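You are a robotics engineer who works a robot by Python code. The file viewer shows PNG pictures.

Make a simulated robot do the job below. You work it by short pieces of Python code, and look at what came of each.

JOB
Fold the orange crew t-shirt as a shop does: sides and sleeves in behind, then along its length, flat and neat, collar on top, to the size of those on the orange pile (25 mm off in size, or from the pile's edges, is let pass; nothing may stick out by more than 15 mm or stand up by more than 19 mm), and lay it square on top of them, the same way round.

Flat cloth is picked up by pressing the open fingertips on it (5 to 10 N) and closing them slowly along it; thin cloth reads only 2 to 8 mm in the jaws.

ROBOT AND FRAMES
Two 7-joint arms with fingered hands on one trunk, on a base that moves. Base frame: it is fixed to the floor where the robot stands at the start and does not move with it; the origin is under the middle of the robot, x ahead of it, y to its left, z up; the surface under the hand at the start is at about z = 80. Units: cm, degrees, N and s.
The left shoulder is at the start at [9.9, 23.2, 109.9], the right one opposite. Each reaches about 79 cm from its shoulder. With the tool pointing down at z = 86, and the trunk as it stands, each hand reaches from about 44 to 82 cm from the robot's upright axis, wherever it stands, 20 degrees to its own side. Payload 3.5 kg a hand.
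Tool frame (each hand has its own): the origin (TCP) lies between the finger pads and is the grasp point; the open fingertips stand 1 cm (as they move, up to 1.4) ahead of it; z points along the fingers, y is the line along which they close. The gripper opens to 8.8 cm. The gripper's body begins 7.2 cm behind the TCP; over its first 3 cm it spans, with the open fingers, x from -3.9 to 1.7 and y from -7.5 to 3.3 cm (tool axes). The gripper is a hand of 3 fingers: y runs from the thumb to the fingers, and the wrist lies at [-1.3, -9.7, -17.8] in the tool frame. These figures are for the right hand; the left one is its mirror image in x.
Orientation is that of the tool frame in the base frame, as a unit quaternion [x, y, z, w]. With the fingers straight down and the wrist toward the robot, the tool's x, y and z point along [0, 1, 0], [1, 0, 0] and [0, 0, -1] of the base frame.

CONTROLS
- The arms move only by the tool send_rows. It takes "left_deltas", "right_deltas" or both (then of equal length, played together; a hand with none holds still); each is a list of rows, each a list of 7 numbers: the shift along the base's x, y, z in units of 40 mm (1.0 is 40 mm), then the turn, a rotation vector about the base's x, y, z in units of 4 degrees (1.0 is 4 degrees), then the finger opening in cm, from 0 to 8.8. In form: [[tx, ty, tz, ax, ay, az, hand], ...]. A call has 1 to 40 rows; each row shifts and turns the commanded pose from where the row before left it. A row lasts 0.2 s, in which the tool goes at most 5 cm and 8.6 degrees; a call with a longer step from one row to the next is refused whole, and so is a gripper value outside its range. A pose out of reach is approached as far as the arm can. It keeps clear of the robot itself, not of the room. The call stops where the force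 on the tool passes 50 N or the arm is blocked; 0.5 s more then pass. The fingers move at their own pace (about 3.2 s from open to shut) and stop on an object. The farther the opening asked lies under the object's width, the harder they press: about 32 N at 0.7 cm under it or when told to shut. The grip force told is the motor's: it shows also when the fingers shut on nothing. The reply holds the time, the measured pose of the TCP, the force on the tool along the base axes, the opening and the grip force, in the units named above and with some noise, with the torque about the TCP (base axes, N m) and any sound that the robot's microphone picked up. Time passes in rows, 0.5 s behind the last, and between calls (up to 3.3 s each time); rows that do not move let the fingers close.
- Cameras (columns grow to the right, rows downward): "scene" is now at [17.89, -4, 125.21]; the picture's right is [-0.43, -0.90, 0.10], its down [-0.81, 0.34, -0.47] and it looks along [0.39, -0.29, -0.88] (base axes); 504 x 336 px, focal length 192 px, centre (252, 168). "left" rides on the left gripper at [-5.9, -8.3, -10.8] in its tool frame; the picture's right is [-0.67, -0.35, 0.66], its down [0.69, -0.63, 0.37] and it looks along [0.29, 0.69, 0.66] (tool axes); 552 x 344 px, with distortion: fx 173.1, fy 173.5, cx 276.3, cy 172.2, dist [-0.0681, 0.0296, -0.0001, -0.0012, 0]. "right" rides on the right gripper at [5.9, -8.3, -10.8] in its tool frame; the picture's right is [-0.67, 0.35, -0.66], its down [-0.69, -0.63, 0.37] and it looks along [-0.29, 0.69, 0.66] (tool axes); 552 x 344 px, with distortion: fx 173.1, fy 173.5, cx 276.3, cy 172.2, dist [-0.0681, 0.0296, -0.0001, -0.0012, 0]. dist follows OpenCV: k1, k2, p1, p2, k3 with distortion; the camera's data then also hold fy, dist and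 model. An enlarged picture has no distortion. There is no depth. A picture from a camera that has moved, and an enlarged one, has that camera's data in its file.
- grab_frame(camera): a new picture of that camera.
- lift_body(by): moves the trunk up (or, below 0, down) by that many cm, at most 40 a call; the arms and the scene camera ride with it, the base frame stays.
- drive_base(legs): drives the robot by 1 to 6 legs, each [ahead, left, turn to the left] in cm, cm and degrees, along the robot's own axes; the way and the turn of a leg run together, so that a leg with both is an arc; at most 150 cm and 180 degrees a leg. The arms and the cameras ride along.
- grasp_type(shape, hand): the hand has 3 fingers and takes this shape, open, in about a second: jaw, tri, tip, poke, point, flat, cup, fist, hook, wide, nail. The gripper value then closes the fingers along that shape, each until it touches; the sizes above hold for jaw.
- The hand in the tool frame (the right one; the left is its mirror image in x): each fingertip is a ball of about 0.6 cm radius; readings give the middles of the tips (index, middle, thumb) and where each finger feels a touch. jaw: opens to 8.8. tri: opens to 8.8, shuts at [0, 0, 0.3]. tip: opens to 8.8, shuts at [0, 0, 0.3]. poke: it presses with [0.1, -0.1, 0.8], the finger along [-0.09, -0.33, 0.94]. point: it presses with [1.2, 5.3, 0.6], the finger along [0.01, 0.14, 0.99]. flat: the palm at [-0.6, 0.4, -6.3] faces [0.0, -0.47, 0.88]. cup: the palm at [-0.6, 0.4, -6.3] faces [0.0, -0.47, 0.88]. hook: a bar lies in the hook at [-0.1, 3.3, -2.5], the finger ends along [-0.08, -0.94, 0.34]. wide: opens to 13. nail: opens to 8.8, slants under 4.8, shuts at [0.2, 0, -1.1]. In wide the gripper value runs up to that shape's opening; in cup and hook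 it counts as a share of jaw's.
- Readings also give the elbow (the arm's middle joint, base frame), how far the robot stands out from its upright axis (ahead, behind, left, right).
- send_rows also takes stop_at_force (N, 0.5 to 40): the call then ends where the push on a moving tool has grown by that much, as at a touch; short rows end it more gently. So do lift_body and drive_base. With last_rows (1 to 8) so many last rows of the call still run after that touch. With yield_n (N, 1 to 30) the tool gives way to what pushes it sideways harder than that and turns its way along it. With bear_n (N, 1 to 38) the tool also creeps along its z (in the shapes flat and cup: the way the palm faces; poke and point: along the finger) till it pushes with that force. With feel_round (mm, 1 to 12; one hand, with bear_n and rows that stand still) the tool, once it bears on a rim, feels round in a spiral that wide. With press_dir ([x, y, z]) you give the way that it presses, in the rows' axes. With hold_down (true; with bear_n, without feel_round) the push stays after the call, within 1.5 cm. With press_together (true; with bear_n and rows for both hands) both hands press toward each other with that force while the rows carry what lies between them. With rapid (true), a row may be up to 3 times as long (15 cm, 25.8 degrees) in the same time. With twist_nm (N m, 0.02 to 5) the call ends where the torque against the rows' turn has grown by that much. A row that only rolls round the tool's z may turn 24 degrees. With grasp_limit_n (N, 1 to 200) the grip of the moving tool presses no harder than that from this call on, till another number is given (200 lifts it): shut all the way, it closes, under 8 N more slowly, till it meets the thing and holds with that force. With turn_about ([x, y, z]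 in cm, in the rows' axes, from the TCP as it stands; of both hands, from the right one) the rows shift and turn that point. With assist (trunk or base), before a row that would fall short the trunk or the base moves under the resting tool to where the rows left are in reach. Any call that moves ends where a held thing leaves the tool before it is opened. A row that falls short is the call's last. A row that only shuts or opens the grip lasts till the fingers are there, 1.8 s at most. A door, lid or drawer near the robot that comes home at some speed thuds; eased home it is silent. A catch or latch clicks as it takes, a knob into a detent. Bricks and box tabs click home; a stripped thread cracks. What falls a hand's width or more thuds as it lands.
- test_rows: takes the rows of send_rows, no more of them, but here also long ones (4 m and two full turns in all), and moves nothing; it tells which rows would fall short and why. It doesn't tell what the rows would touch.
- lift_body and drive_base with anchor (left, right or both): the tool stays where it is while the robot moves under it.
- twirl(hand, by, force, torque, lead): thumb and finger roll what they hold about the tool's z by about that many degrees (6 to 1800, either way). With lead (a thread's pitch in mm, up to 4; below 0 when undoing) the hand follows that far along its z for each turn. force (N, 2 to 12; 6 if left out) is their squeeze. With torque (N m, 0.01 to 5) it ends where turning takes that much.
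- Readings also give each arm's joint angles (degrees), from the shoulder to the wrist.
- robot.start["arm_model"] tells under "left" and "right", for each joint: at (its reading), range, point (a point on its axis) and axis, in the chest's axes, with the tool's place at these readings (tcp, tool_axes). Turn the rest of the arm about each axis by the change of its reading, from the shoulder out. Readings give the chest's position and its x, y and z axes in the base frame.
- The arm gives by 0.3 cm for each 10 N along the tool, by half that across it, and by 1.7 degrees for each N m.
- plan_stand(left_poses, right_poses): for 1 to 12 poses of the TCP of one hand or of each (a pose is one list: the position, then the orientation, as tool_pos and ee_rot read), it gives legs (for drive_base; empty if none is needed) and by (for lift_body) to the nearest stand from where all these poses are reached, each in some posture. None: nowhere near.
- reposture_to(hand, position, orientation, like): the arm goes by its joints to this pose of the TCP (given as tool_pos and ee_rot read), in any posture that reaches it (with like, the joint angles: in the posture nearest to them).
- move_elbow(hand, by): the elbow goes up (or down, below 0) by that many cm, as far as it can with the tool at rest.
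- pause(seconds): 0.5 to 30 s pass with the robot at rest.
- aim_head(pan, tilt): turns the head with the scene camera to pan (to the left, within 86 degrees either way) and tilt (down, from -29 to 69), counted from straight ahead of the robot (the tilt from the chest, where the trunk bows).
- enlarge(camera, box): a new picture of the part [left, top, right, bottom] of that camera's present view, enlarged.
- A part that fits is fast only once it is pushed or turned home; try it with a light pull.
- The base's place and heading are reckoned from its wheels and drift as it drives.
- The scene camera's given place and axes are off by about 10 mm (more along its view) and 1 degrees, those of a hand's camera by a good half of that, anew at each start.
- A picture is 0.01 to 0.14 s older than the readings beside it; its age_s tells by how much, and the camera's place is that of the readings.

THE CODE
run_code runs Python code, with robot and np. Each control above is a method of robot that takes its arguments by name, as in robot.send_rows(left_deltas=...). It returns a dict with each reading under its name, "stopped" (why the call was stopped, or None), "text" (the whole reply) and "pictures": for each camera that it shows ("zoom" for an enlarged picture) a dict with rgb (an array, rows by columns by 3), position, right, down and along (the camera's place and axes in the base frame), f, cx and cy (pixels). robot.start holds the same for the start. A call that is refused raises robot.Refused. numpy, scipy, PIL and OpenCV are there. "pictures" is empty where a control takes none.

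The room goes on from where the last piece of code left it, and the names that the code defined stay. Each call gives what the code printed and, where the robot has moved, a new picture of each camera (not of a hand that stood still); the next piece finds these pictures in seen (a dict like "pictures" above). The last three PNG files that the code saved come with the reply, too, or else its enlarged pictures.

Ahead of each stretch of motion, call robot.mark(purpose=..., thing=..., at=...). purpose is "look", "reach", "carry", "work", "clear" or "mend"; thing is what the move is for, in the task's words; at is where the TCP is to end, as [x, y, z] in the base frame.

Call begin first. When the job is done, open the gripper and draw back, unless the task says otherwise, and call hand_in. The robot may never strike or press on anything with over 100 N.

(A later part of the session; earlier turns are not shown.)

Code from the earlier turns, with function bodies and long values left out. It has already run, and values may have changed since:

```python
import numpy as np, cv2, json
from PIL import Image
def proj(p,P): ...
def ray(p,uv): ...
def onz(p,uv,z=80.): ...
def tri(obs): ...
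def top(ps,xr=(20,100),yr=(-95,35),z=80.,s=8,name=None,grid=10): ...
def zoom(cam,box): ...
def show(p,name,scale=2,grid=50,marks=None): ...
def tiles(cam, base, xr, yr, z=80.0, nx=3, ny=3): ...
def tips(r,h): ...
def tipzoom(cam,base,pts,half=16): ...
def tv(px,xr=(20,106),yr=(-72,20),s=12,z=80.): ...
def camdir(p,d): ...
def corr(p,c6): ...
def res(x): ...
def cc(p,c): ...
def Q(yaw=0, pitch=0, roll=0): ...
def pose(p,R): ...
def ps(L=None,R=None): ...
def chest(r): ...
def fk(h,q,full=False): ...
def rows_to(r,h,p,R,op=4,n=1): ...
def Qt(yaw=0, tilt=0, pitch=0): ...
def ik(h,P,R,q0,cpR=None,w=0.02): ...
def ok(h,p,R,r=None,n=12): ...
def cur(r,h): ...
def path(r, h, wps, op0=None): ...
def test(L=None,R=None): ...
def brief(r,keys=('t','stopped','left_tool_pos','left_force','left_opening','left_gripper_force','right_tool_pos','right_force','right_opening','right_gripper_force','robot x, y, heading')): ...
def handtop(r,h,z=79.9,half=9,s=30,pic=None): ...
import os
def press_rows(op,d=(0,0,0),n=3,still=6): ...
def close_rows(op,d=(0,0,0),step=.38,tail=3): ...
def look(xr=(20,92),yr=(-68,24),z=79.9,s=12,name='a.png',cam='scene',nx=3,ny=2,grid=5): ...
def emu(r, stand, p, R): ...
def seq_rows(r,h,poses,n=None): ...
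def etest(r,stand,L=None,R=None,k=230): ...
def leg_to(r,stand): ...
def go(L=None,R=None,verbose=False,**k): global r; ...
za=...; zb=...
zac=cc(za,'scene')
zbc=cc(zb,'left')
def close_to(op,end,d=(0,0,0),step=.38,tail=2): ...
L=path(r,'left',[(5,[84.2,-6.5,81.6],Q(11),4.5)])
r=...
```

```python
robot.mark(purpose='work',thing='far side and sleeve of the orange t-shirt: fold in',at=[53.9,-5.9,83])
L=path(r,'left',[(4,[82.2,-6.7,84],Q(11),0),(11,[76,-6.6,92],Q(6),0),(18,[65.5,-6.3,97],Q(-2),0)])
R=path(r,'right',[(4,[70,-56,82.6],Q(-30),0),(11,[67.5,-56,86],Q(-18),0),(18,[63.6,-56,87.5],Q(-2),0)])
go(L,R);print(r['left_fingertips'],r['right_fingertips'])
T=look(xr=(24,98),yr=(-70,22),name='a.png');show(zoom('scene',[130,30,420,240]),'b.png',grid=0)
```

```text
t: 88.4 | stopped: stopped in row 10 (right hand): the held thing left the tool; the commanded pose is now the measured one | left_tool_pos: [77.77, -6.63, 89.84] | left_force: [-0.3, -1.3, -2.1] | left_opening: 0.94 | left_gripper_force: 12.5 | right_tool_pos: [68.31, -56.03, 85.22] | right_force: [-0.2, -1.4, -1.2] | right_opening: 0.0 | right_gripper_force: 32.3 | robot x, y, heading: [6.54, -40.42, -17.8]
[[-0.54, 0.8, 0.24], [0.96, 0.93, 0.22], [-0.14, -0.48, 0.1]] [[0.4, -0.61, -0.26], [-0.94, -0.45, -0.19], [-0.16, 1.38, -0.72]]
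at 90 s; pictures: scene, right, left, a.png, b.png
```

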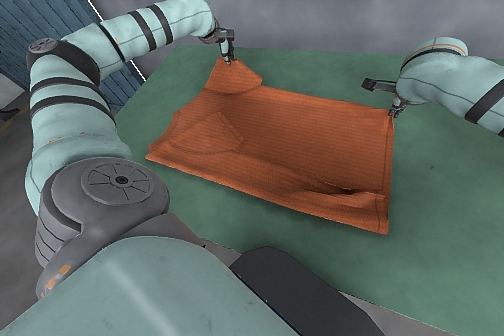

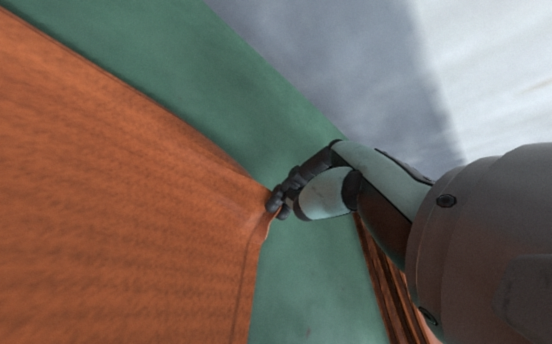

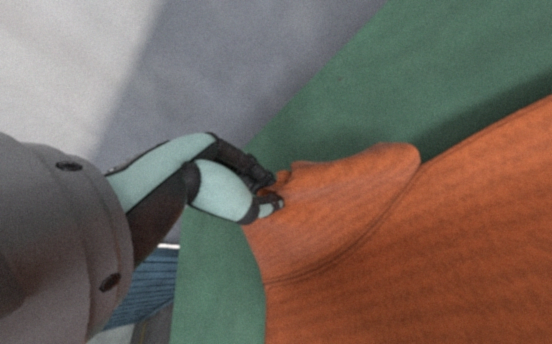

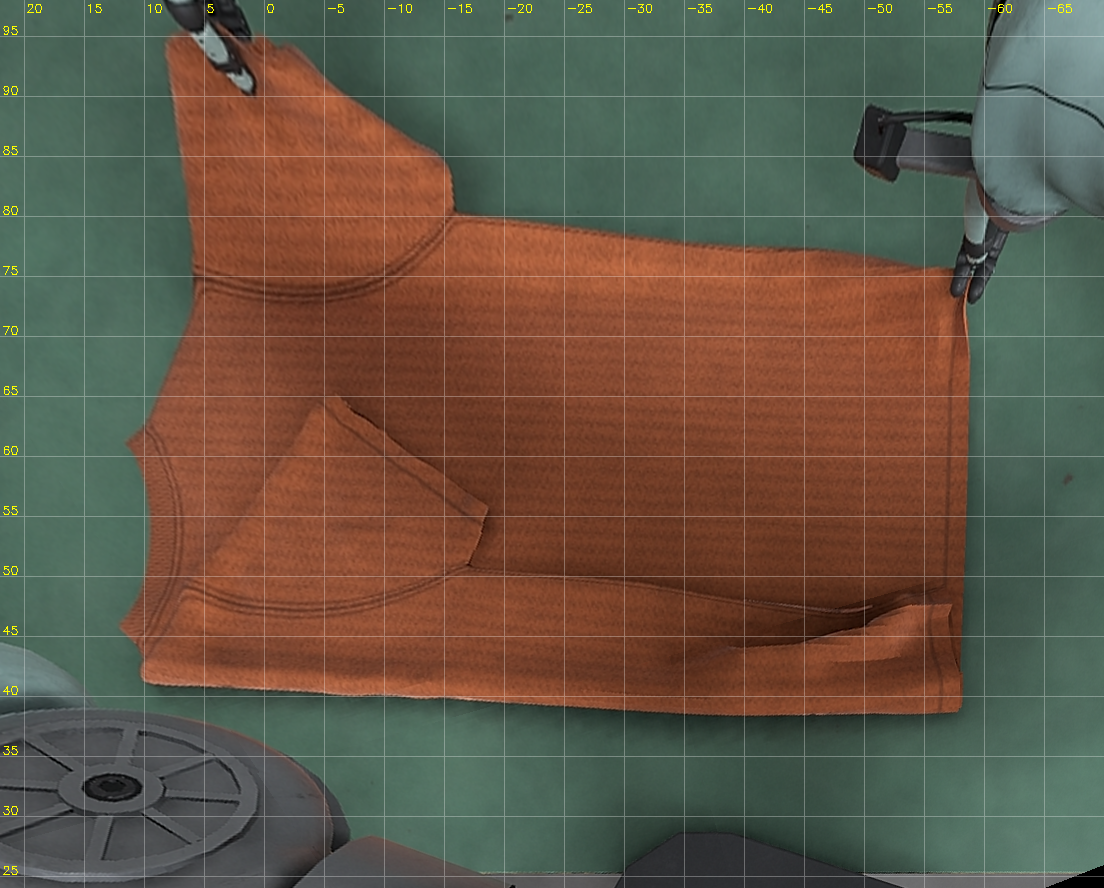

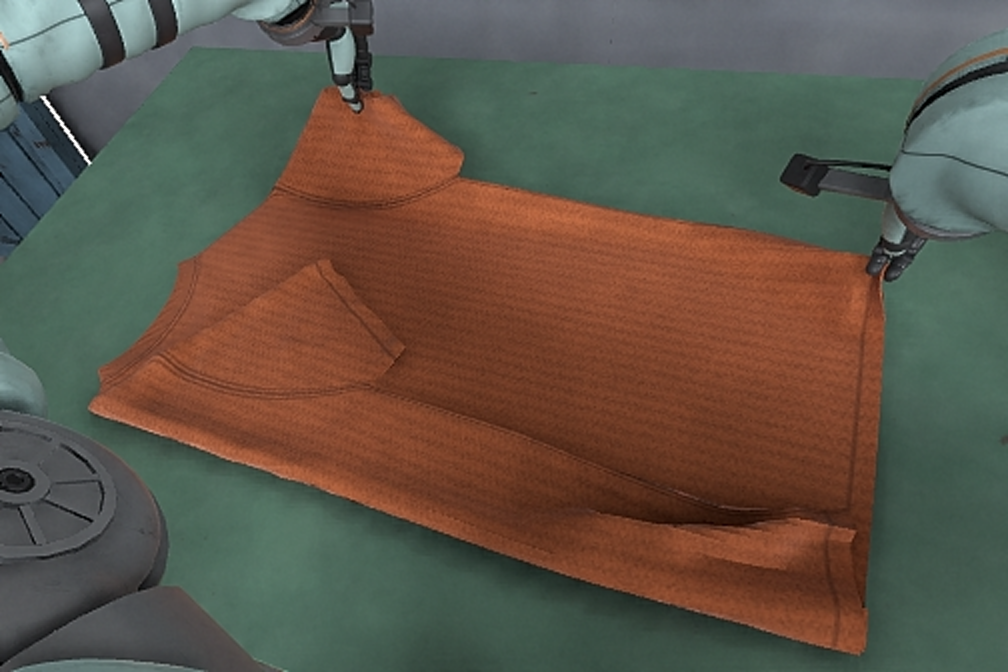

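```python
show(zoom('right',[220,150,340,260]),'a.png',grid=0);show(zoom('scene',[365,90,420,135]),'b.png',grid=0)
print(r['text'])
```

```text
t: 88.4
left_tool_pos: [77.77, -6.63, 89.84]
left_ee_rot: [0.659, 0.752, 0.002, -0.003]
left_force: [-0.3, -1.3, -2.1]
left_moment: [0.18, -0.44, -0.09]
left_opening: 0.94
left_gripper_force: 12.5
left_shape: jaw
left_fingertips: [[-0.54, 0.8, 0.24], [0.96, 0.93, 0.22], [-0.14, -0.48, 0.1]]
left_joint angles: [55.2, 92.4, -46.1, 85.9, 88.6, -64.6, 60.9]
left_elbow: [40.9, 3.5, 110.5]
right_tool_pos: [68.31, -56.03, 85.22]
right_ee_rot: [0.824, 0.566, 0.0, 0.002]
right_force: [-0.2, -1.4, -1.2]
right_moment: [0.2, -0.17, -0.02]
right_opening: 0.0
right_gripper_force: 32.3
right_shape: jaw
right_fingertips: [[0.4, -0.61, -0.26], [-0.94, -0.45, -0.19], [-0.16, 1.38, -0.72]]
right_joint angles: [95.5, 22.2, -75.1, 70.7, 74.9, -89.3, 103.7]
right_elbow: [37.8, -73.7, 105.8]
left joints allow a turn about the tool's z of: [80.0, -90.0]
right joints allow a turn about the tool's z of: [50.0, -90.0]
trunk travel left (down, up): [-16.4, 29.1]
robot x, y, heading: [6.54, -40.42, -17.8]
stands out: [67.0, 25.0, 59.0, 30.0]
chest position: [10.48, -41.36, 108.24]
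chest axes: [[0.9273, -0.2995, -0.2247], [0.307, 0.9517, -0.0016], [0.2143, -0.0675, 0.9744]]
head pan, tilt: [38.0, 50.0]
stopped in row 10 (right hand): the held thing left the tool; the commanded pose is now the measured one
at 90 s; pictures: a.png, b.png
```

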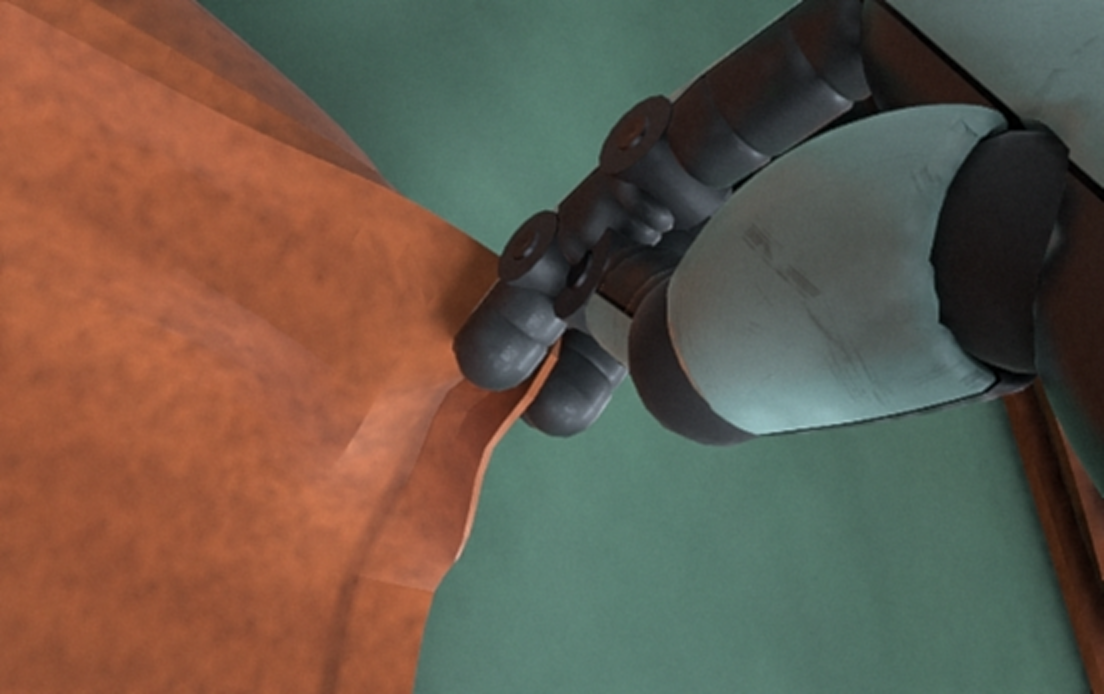

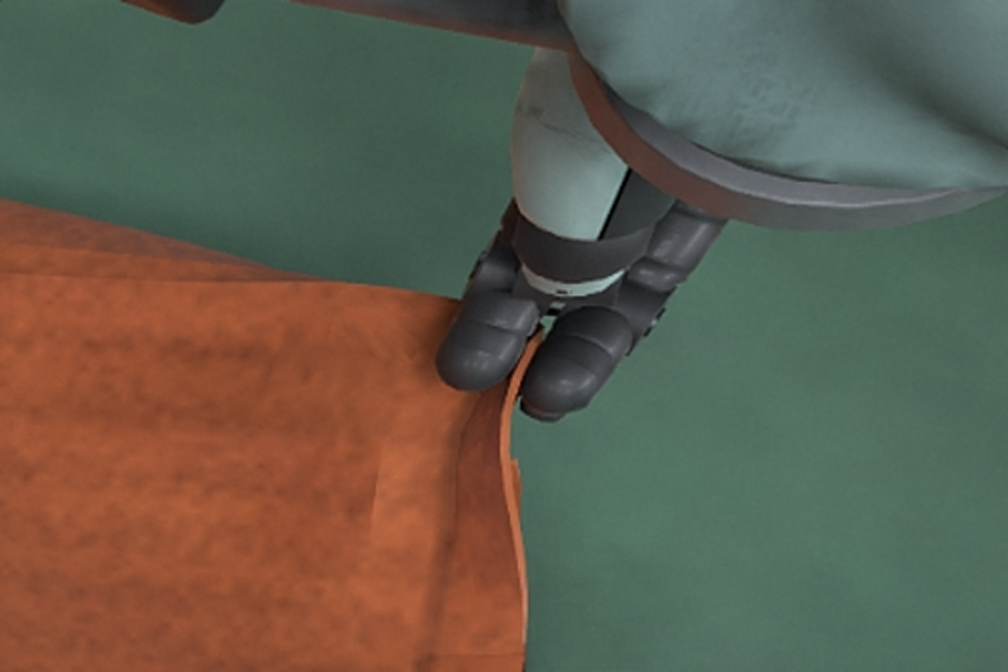

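```python
robot.mark(purpose='work',thing='far side and sleeve of the orange t-shirt: fold in',at=[54.3,-5.9,84])
L=path(r,'left',[(8,[66,-6.3,96.5],Q(-2),0),(15,[57.5,-6.0,91.5],Q(-10,5),0),(22,[54.3,-5.9,84],Q(-14,10),0)])
R=path(r,'right',[(8,[64.5,-56.3,88],Q(-8,5),0),(15,[61.8,-56.6,86.5],Q(0,12),0),(22,[61,-56.8,83.8],Q(3,18),0)])
go(L,R);print(r['left_fingertips'],r['right_fingertips'])
T=look(xr=(24,98),yr=(-70,22),name='a.png');show(zoom('scene',[130,60,420,250]),'b.png',grid=0)
```

```text
t: 94.9 | stopped: None | left_tool_pos: [54.38, -5.89, 83.94] | left_force: [0.7, -0.1, -0.1] | left_opening: 0.94 | left_gripper_force: 11.8 | right_tool_pos: [61.01, -56.78, 83.74] | right_force: [0.0, -0.2, 1.2] | right_opening: 0.0 | right_gripper_force: 31.9 | robot x, y, heading: [6.54, -40.42, -17.8]
[[-0.54, 0.8, 0.24], [0.96, 0.93, 0.22], [-0.14, -0.43, 0.01]] [[0.4, -0.61, -0.26], [-0.94, -0.45, -0.19], [-0.16, 1.38, -0.72]]
at 96 s; pictures: scene, right, left, a.png, b.png
```

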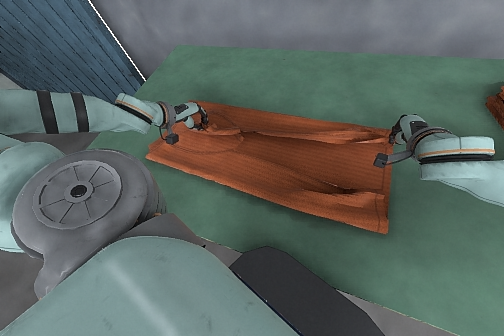

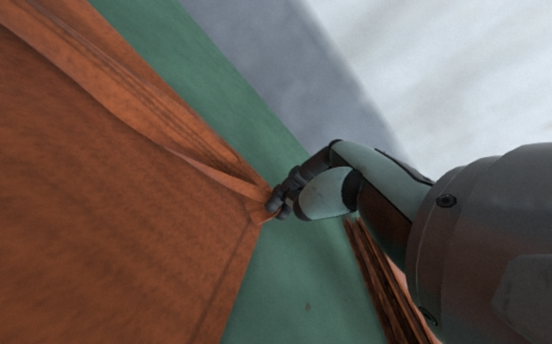

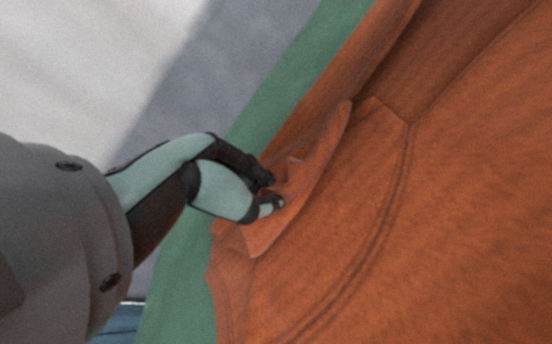

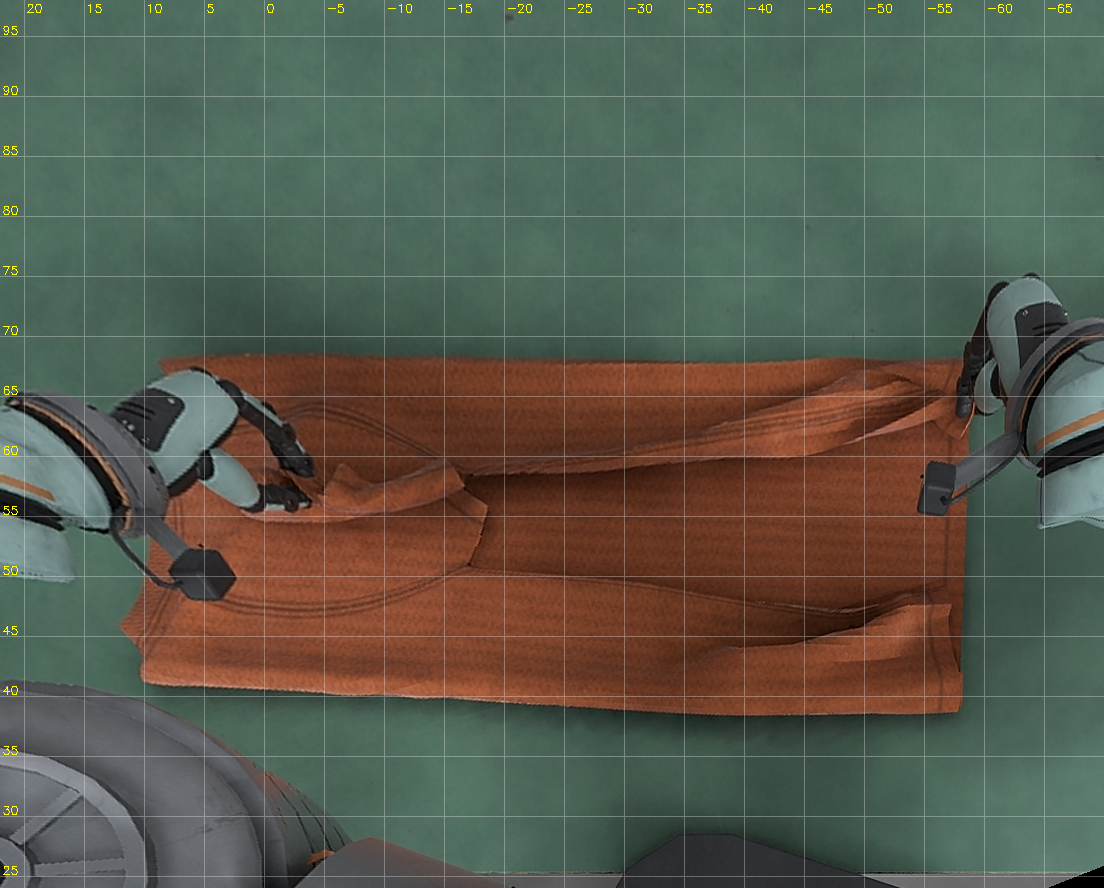

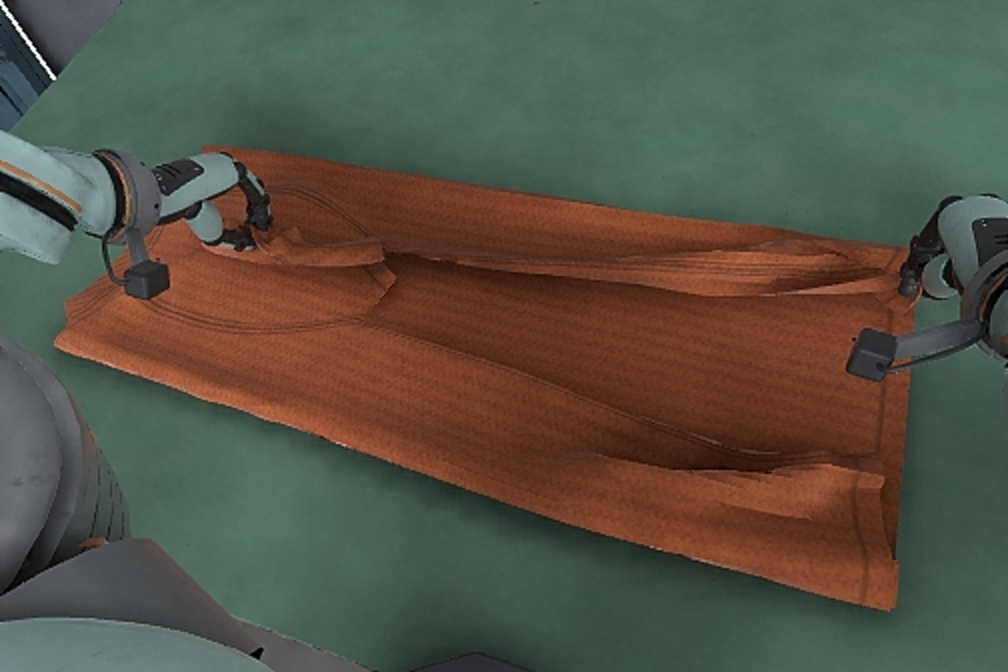

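```python
robot.mark(purpose='work',thing='far sleeve and hem corner of the orange t-shirt: lay flat',at=[42,-5,83])
L=path(r,'left',[(4,[54.3,-5.9,82.9],Q(-14,0),0),(9,[53.3,-5.8,82.8],Q(-14,-8),2.8),(12,[51.5,-5.6,82.7],Q(-14,-10),3),(22,[42.5,-5,82.6],Q(-18,-10),3),(26,[42,-5,86],Q(-22,-10),3)])
R=path(r,'right',[(5,[59.3,-56.8,82.4],Q(3,18),0),(7,[59.3,-56.8,82.4],Q(3,18),0),(15,[59.3,-56.8,82.7],Q(3,12),3),(21,[59.3,-58,86.5],Q(3,5),3.5),(26,[59.3,-59,88],Q(3,0),3.5)])
go(L,R,grasp_limit_n=12);print(r['left_fingertips'],r['right_fingertips'])
T=look(xr=(24,98),yr=(-70,22),name='a.png');show(zoom('scene',[130,80,420,250]),'b.png',grid=0)
```

```text
NOT SENT left hand would fall short: row 25, 26 (row 25: joint 2, 4 at its end (1 is at the shoulder); short by 0.8 cm and 1.0 degrees; another posture of the arm reaches the last pose; with assist the robot looks for a place from which the rows are in reach)
left fingertips at the last pose, as now bent (base frame): [[42.4, -5.7, 85.6], [43.1, -4.5, 85.6], [41.5, -4.9, 86.0]]
right fingertips at the last pose, as now bent (base frame): [[58.7, -58.6, 88.2], [59.0, -59.9, 88.2], [60.8, -59.0, 88.7]]
[[-0.54, 0.8, 0.24], [0.96, 0.93, 0.22], [-0.14, -0.43, 0.01]] [[0.4, -0.61, -0.26], [-0.94, -0.45, -0.19], [-0.16, 1.38, -0.72]]
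at 96 s; pictures: scene, a.png, b.png
```

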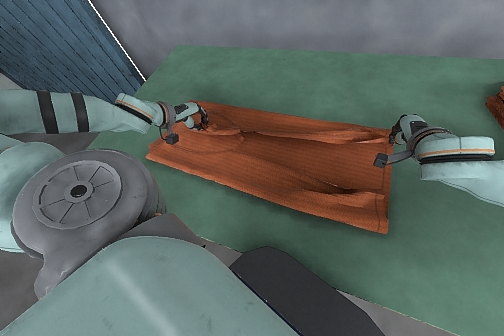

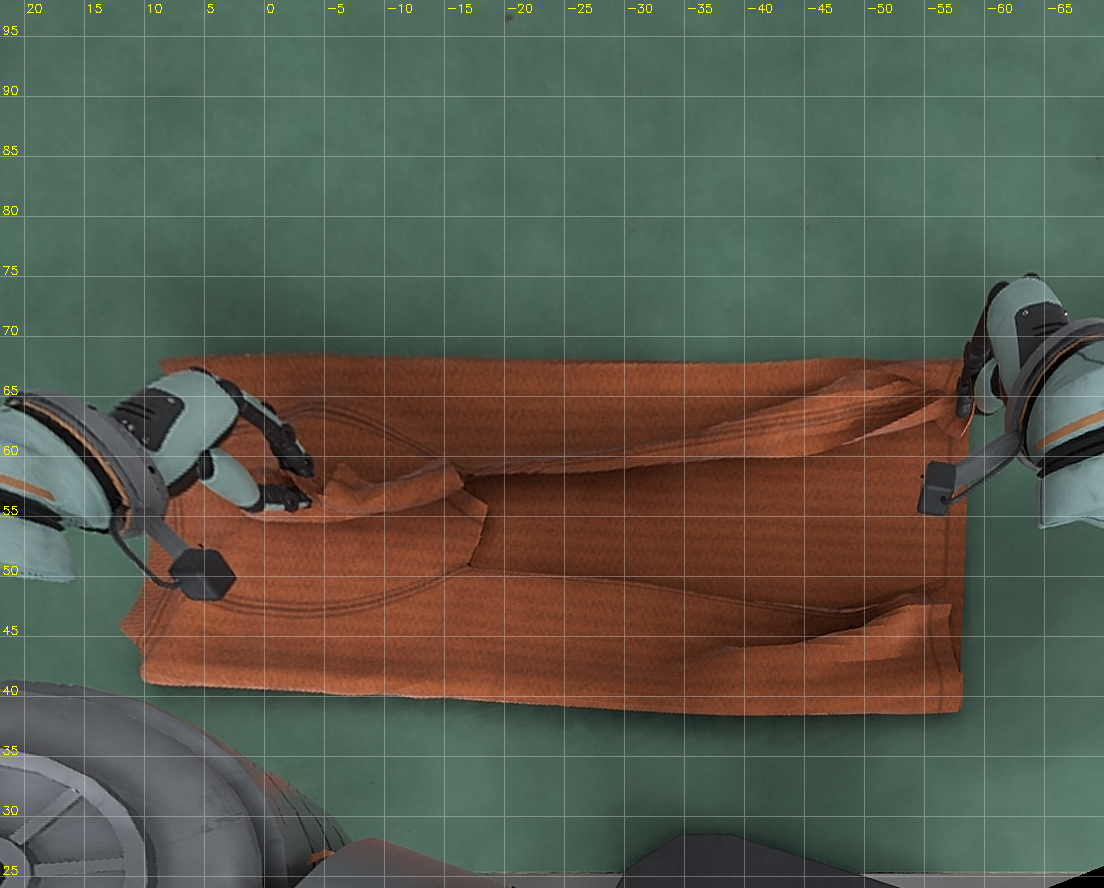

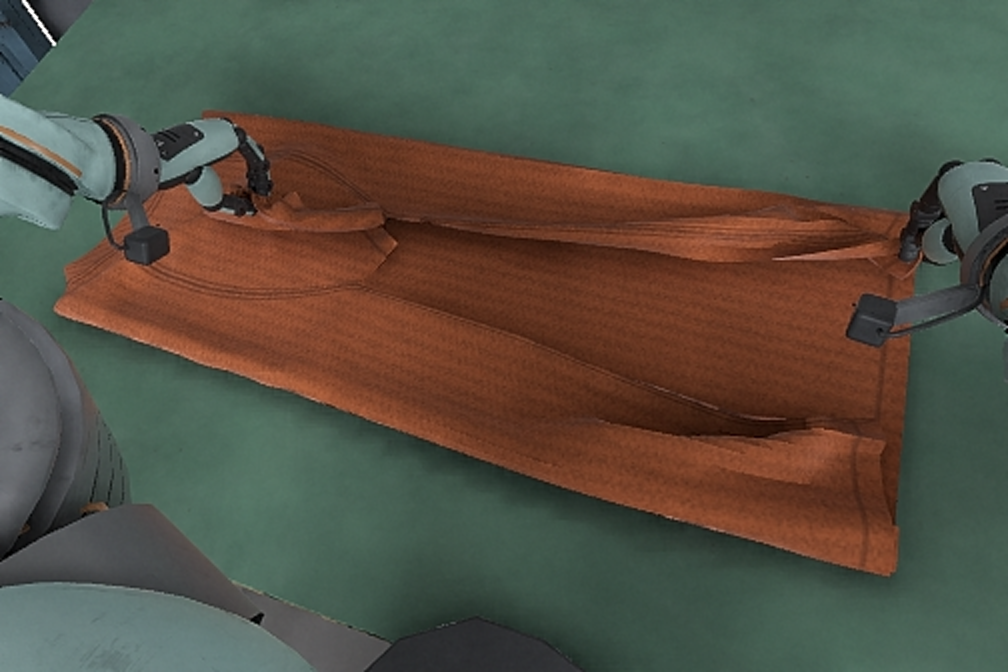

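```python
L=path(r,'left',[(4,[54.3,-5.9,82.9],Q(-14,0),0),(9,[53.3,-5.8,82.8],Q(-14,-8),2.8),(12,[51.5,-5.6,82.7],Q(-14,-10),3),(22,[42.5,-4.8,82.6],Q(-22,-12),3),(27,[42.5,-3,87],Q(-35,-15),3)])
R=path(r,'right',[(5,[59.3,-56.8,82.4],Q(3,18),0),(7,[59.3,-56.8,82.4],Q(3,18),0),(15,[59.3,-56.8,82.7],Q(3,12),3),(21,[59.3,-58,86.5],Q(3,5),3.5),(27,[59.3,-59,88],Q(3,0),3.5)])
if go(L,R,grasp_limit_n=12) or r['stopped']:
    print(r['left_fingertips'],r['right_fingertips'])
    T=look(xr=(24,98),yr=(-70,22),name='a.png');show(zoom('scene',[130,80,420,250]),'b.png',grid=0)
```

```text
NOT SENT left hand would fall short: row 25, 26 (row 25: joint 2 at its end (1 is at the shoulder); short by 0.5 cm and 1.0 degrees; another posture of the arm reaches the last pose; with assist the robot looks for a place from which the rows are in reach)
left fingertips at the last pose, as now bent (base frame): [[42.8, -3.8, 86.6], [43.6, -2.7, 86.5], [42.1, -2.8, 87.1]]
right fingertips at the last pose, as now bent (base frame): [[58.7, -58.6, 88.2], [59.0, -59.9, 88.2], [60.8, -59.0, 88.7]]
at 96 s; pictures: scene
```

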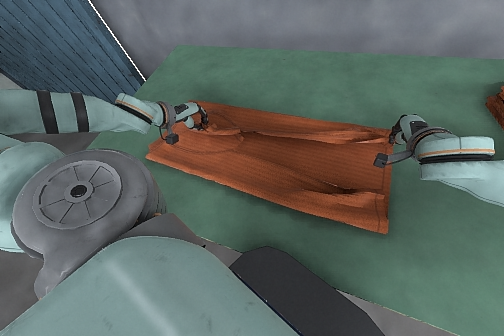

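```python
L=path(r,'left',[(4,[54.3,-5.9,82.9],Q(-14,0),0),(9,[53.3,-5.8,82.8],Q(-14,-8),2.8),(12,[51.5,-5.6,82.7],Q(-14,-10),3),(22,[42.5,-4.8,82.6],Q(-14,-12),3),(26,[43.5,-4.8,85],Q(-10,-15),3)])
R=path(r,'right',[(5,[59.3,-56.8,82.4],Q(3,18),0),(7,[59.3,-56.8,82.4],Q(3,18),0),(15,[59.3,-56.8,82.7],Q(3,12),3),(21,[59.3,-58,86.5],Q(3,5),3.5),(26,[59.3,-59,88],Q(3,0),3.5)])
if go(L,R,grasp_limit_n=12) or r['stopped']:
    print(r['left_fingertips'],r['right_fingertips'],r['left_joint angles'])
    T=look(xr=(24,98),yr=(-70,22),name='a.png');show(zoom('scene',[130,80,420,250]),'b.png',grid=0)
```

```text
t: 101.5 | stopped: None | left_tool_pos: [43.51, -4.73, 84.95] | left_force: [-0.1, 1.4, -2.2] | left_opening: 3.07 | left_gripper_force: 0.1 | right_tool_pos: [59.36, -58.97, 88.01] | right_force: [-1.3, 0.3, -1.2] | right_opening: 1.23 | right_gripper_force: 0.1 | robot x, y, heading: [6.54, -40.42, -17.8]
[[-0.51, 2.11, 0.28], [0.89, 2.14, 0.28], [0.04, -2.05, 0.25]] [[0.37, 0.03, -0.07], [-0.87, 0.56, -0.64], [-0.08, 1.1, -0.6]] [41.2, 144.8, -81.3, 143.3, 75.1, -13.8, 46.8]
at 103 s; pictures: scene, right, left, a.png, b.png
```

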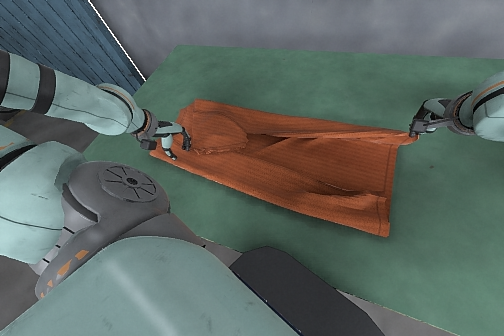

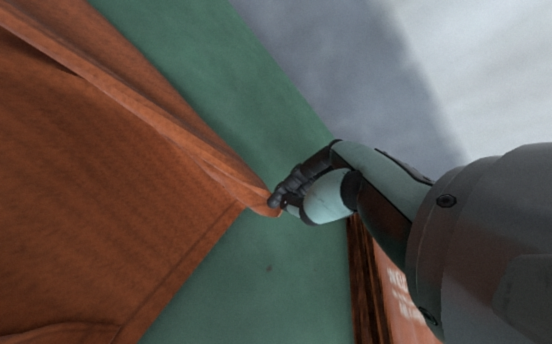

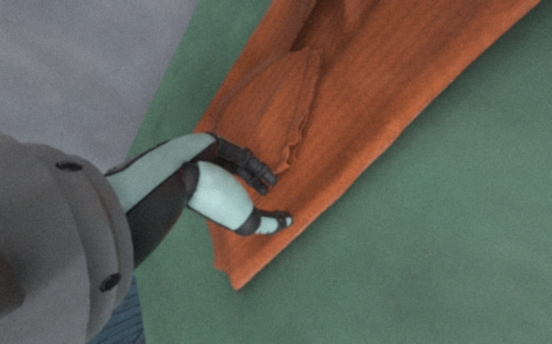

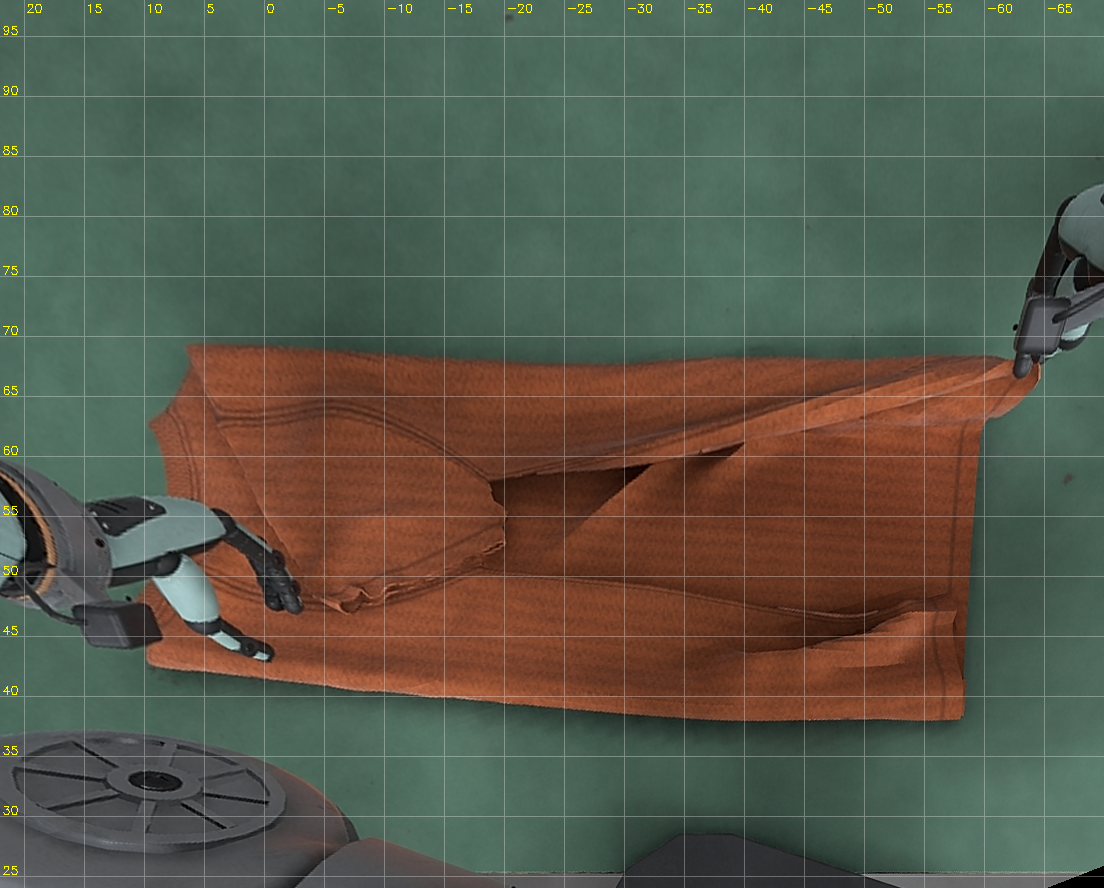

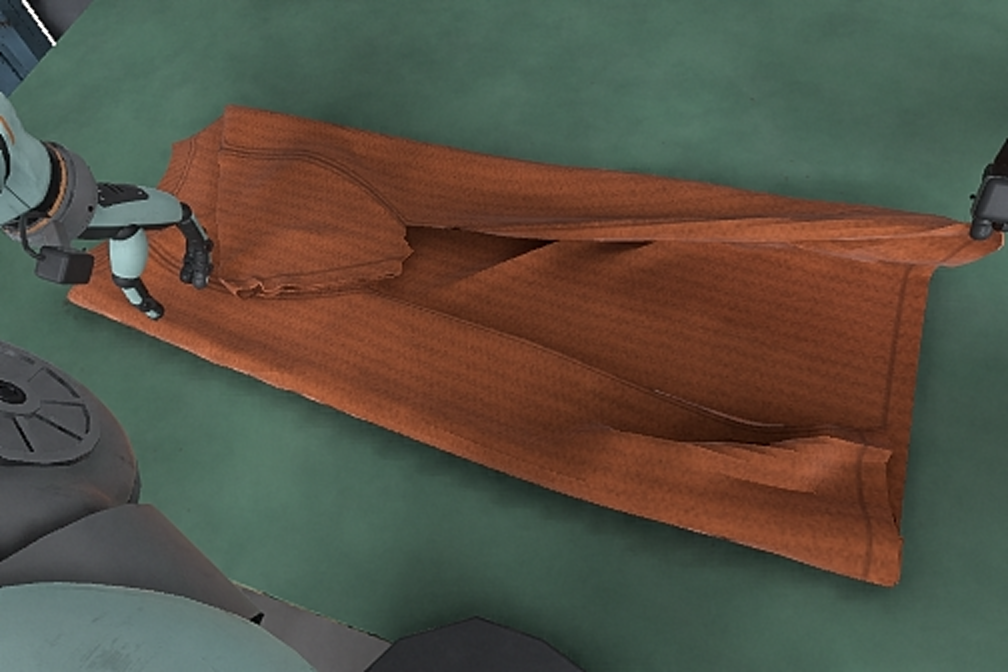

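```python
robot.mark(purpose='mend',thing='far hem corner of the orange t-shirt, caught in the right fingers',at=[59,-57.6,83])
R=path(r,'right',[(8,[59,-57.6,83],Q(3,8),3.5),(9,[59,-57.6,83],Q(3,8),6),(13,[59,-57.6,83],Q(3,8),6)])
go(None,R,grasp_limit_n=200);print(r['right_fingertips'])
show(zoom('right',[180,120,360,280]),'b.png',grid=0);T=look(xr=(24,98),yr=(-70,22),name='a.png')
```

```text
t: 107.2 | stopped: None | left_tool_pos: [43.52, -4.75, 85.0] | left_force: [-0.1, 1.5, -2.0] | left_opening: 3.07 | left_gripper_force: 0.1 | right_tool_pos: [58.88, -57.65, 83.01] | right_force: [-0.8, -0.8, -1.3] | right_opening: 5.9 | right_gripper_force: 0.1 | robot x, y, heading: [6.54, -40.42, -17.8]
[[0.55, 3.58, 0.31], [-1.01, 3.62, 0.32], [0.03, -3.75, 0.26]]
at 107 s; pictures: scene, right, b.png, a.png
```

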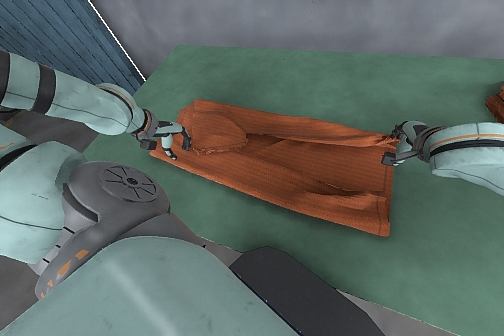

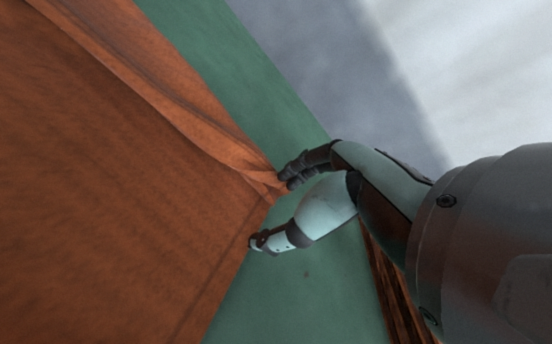

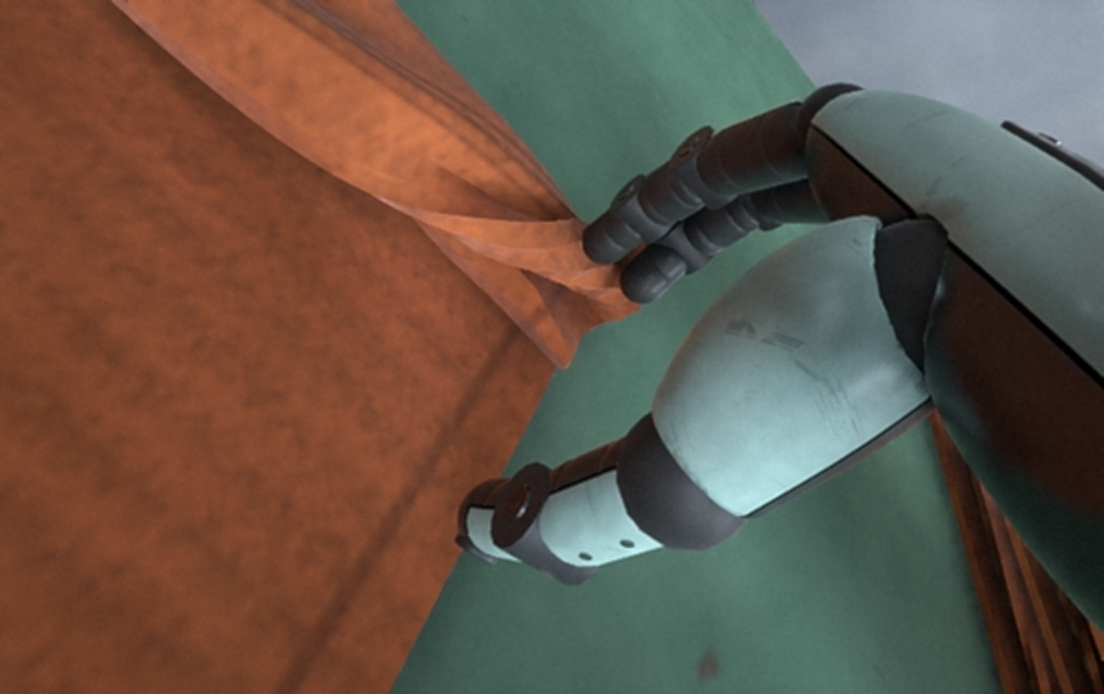

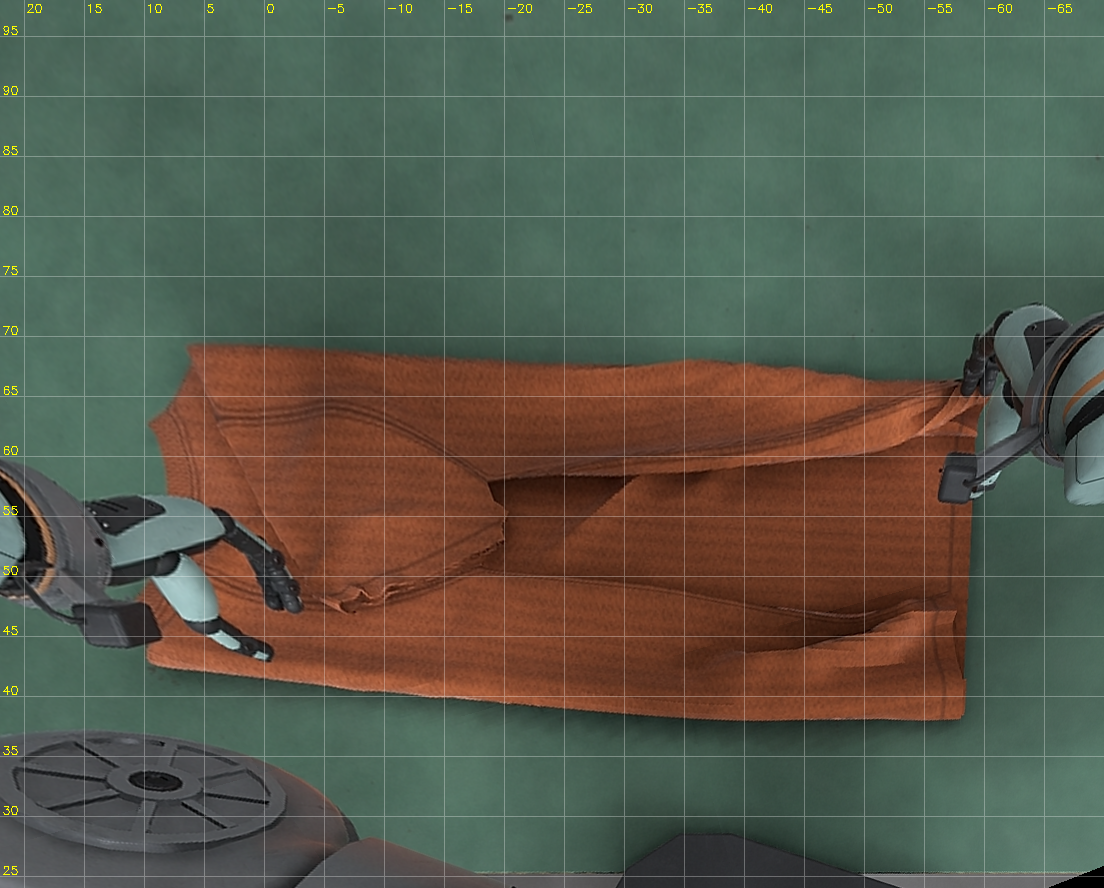

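```python
show(zoom('right',[235,145,325,215]),'a.png',grid=0);show(zoom('scene',[350,105,425,165]),'b.png',grid=0)
show(zoom('left',[330,0,470,90]),'c.png',grid=0)
```

```text
at 107 s; pictures: a.png, b.png, c.png
```

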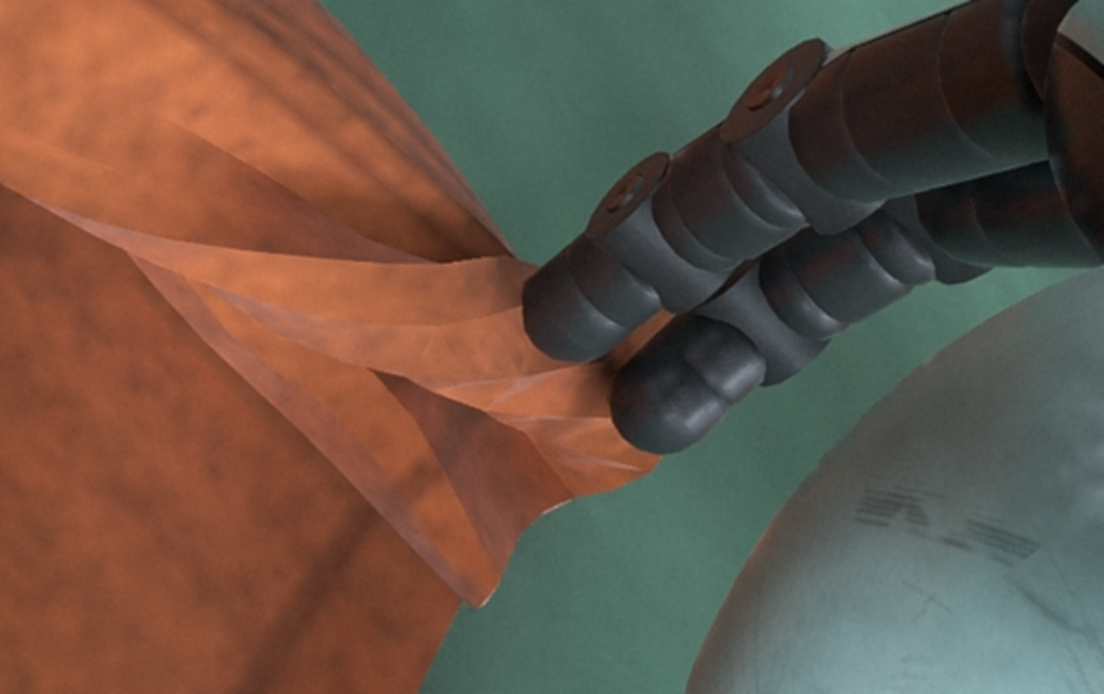

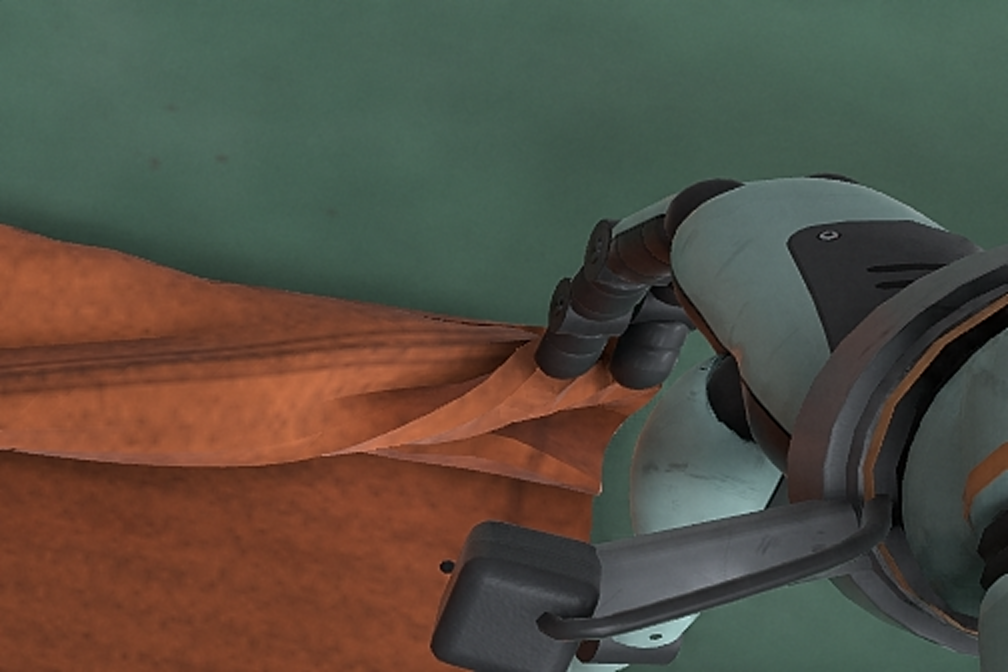

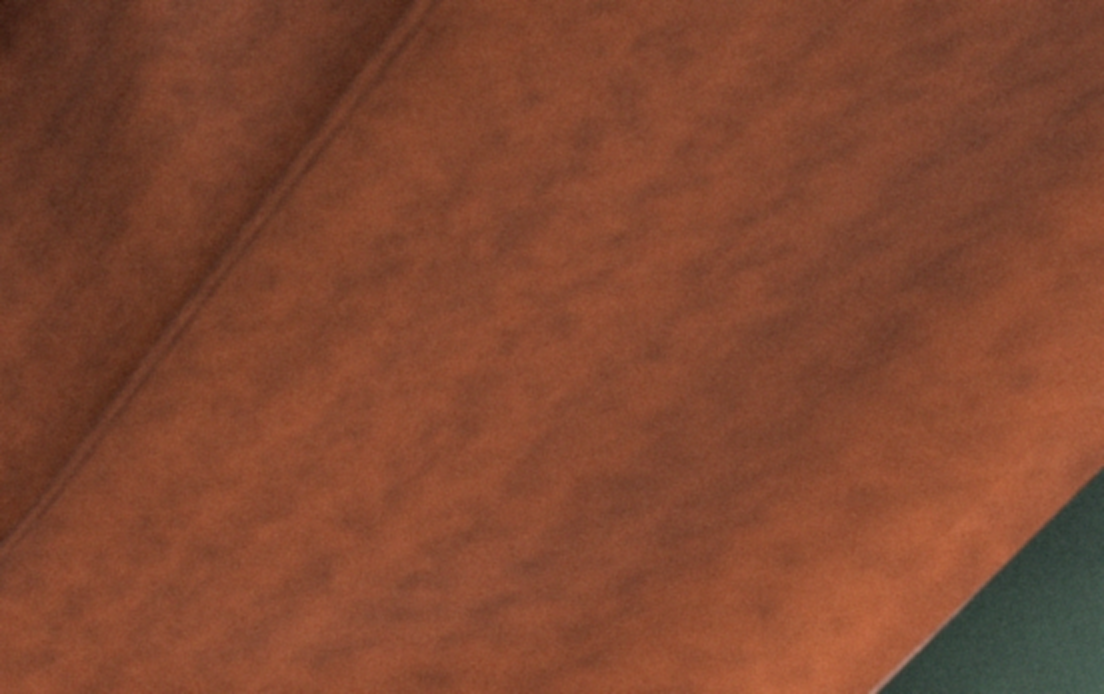

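```python
robot.mark(purpose='mend',thing='far hem corner of the orange t-shirt, caught in the right fingers',at=[56.3,-58,82.6])
R=path(r,'right',[(7,[64.5,-57.8,86.8],Q(3,4),6),(13,[59.5,-57.8,86.5],Q(3,2),6),(19,[56.3,-57.8,82.7],Q(3,0),6)])
go(None,R)
T=look(xr=(24,98),yr=(-70,22),name='a.png');show(zoom('right',[150,90,350,260]),'b.png',grid=0)
```

```text
t: 111.3 | stopped: None | left_tool_pos: [43.52, -4.76, 85.0] | left_force: [-0.2, 1.5, -2.0] | left_opening: 3.07 | left_gripper_force: 0.0 | right_tool_pos: [56.36, -57.81, 82.66] | right_force: [-0.9, 0.5, 1.0] | right_opening: 5.9 | right_gripper_force: 0.1 | robot x, y, heading: [6.54, -40.42, -17.8]
at 111 s; pictures: scene, right, a.png, b.png
```

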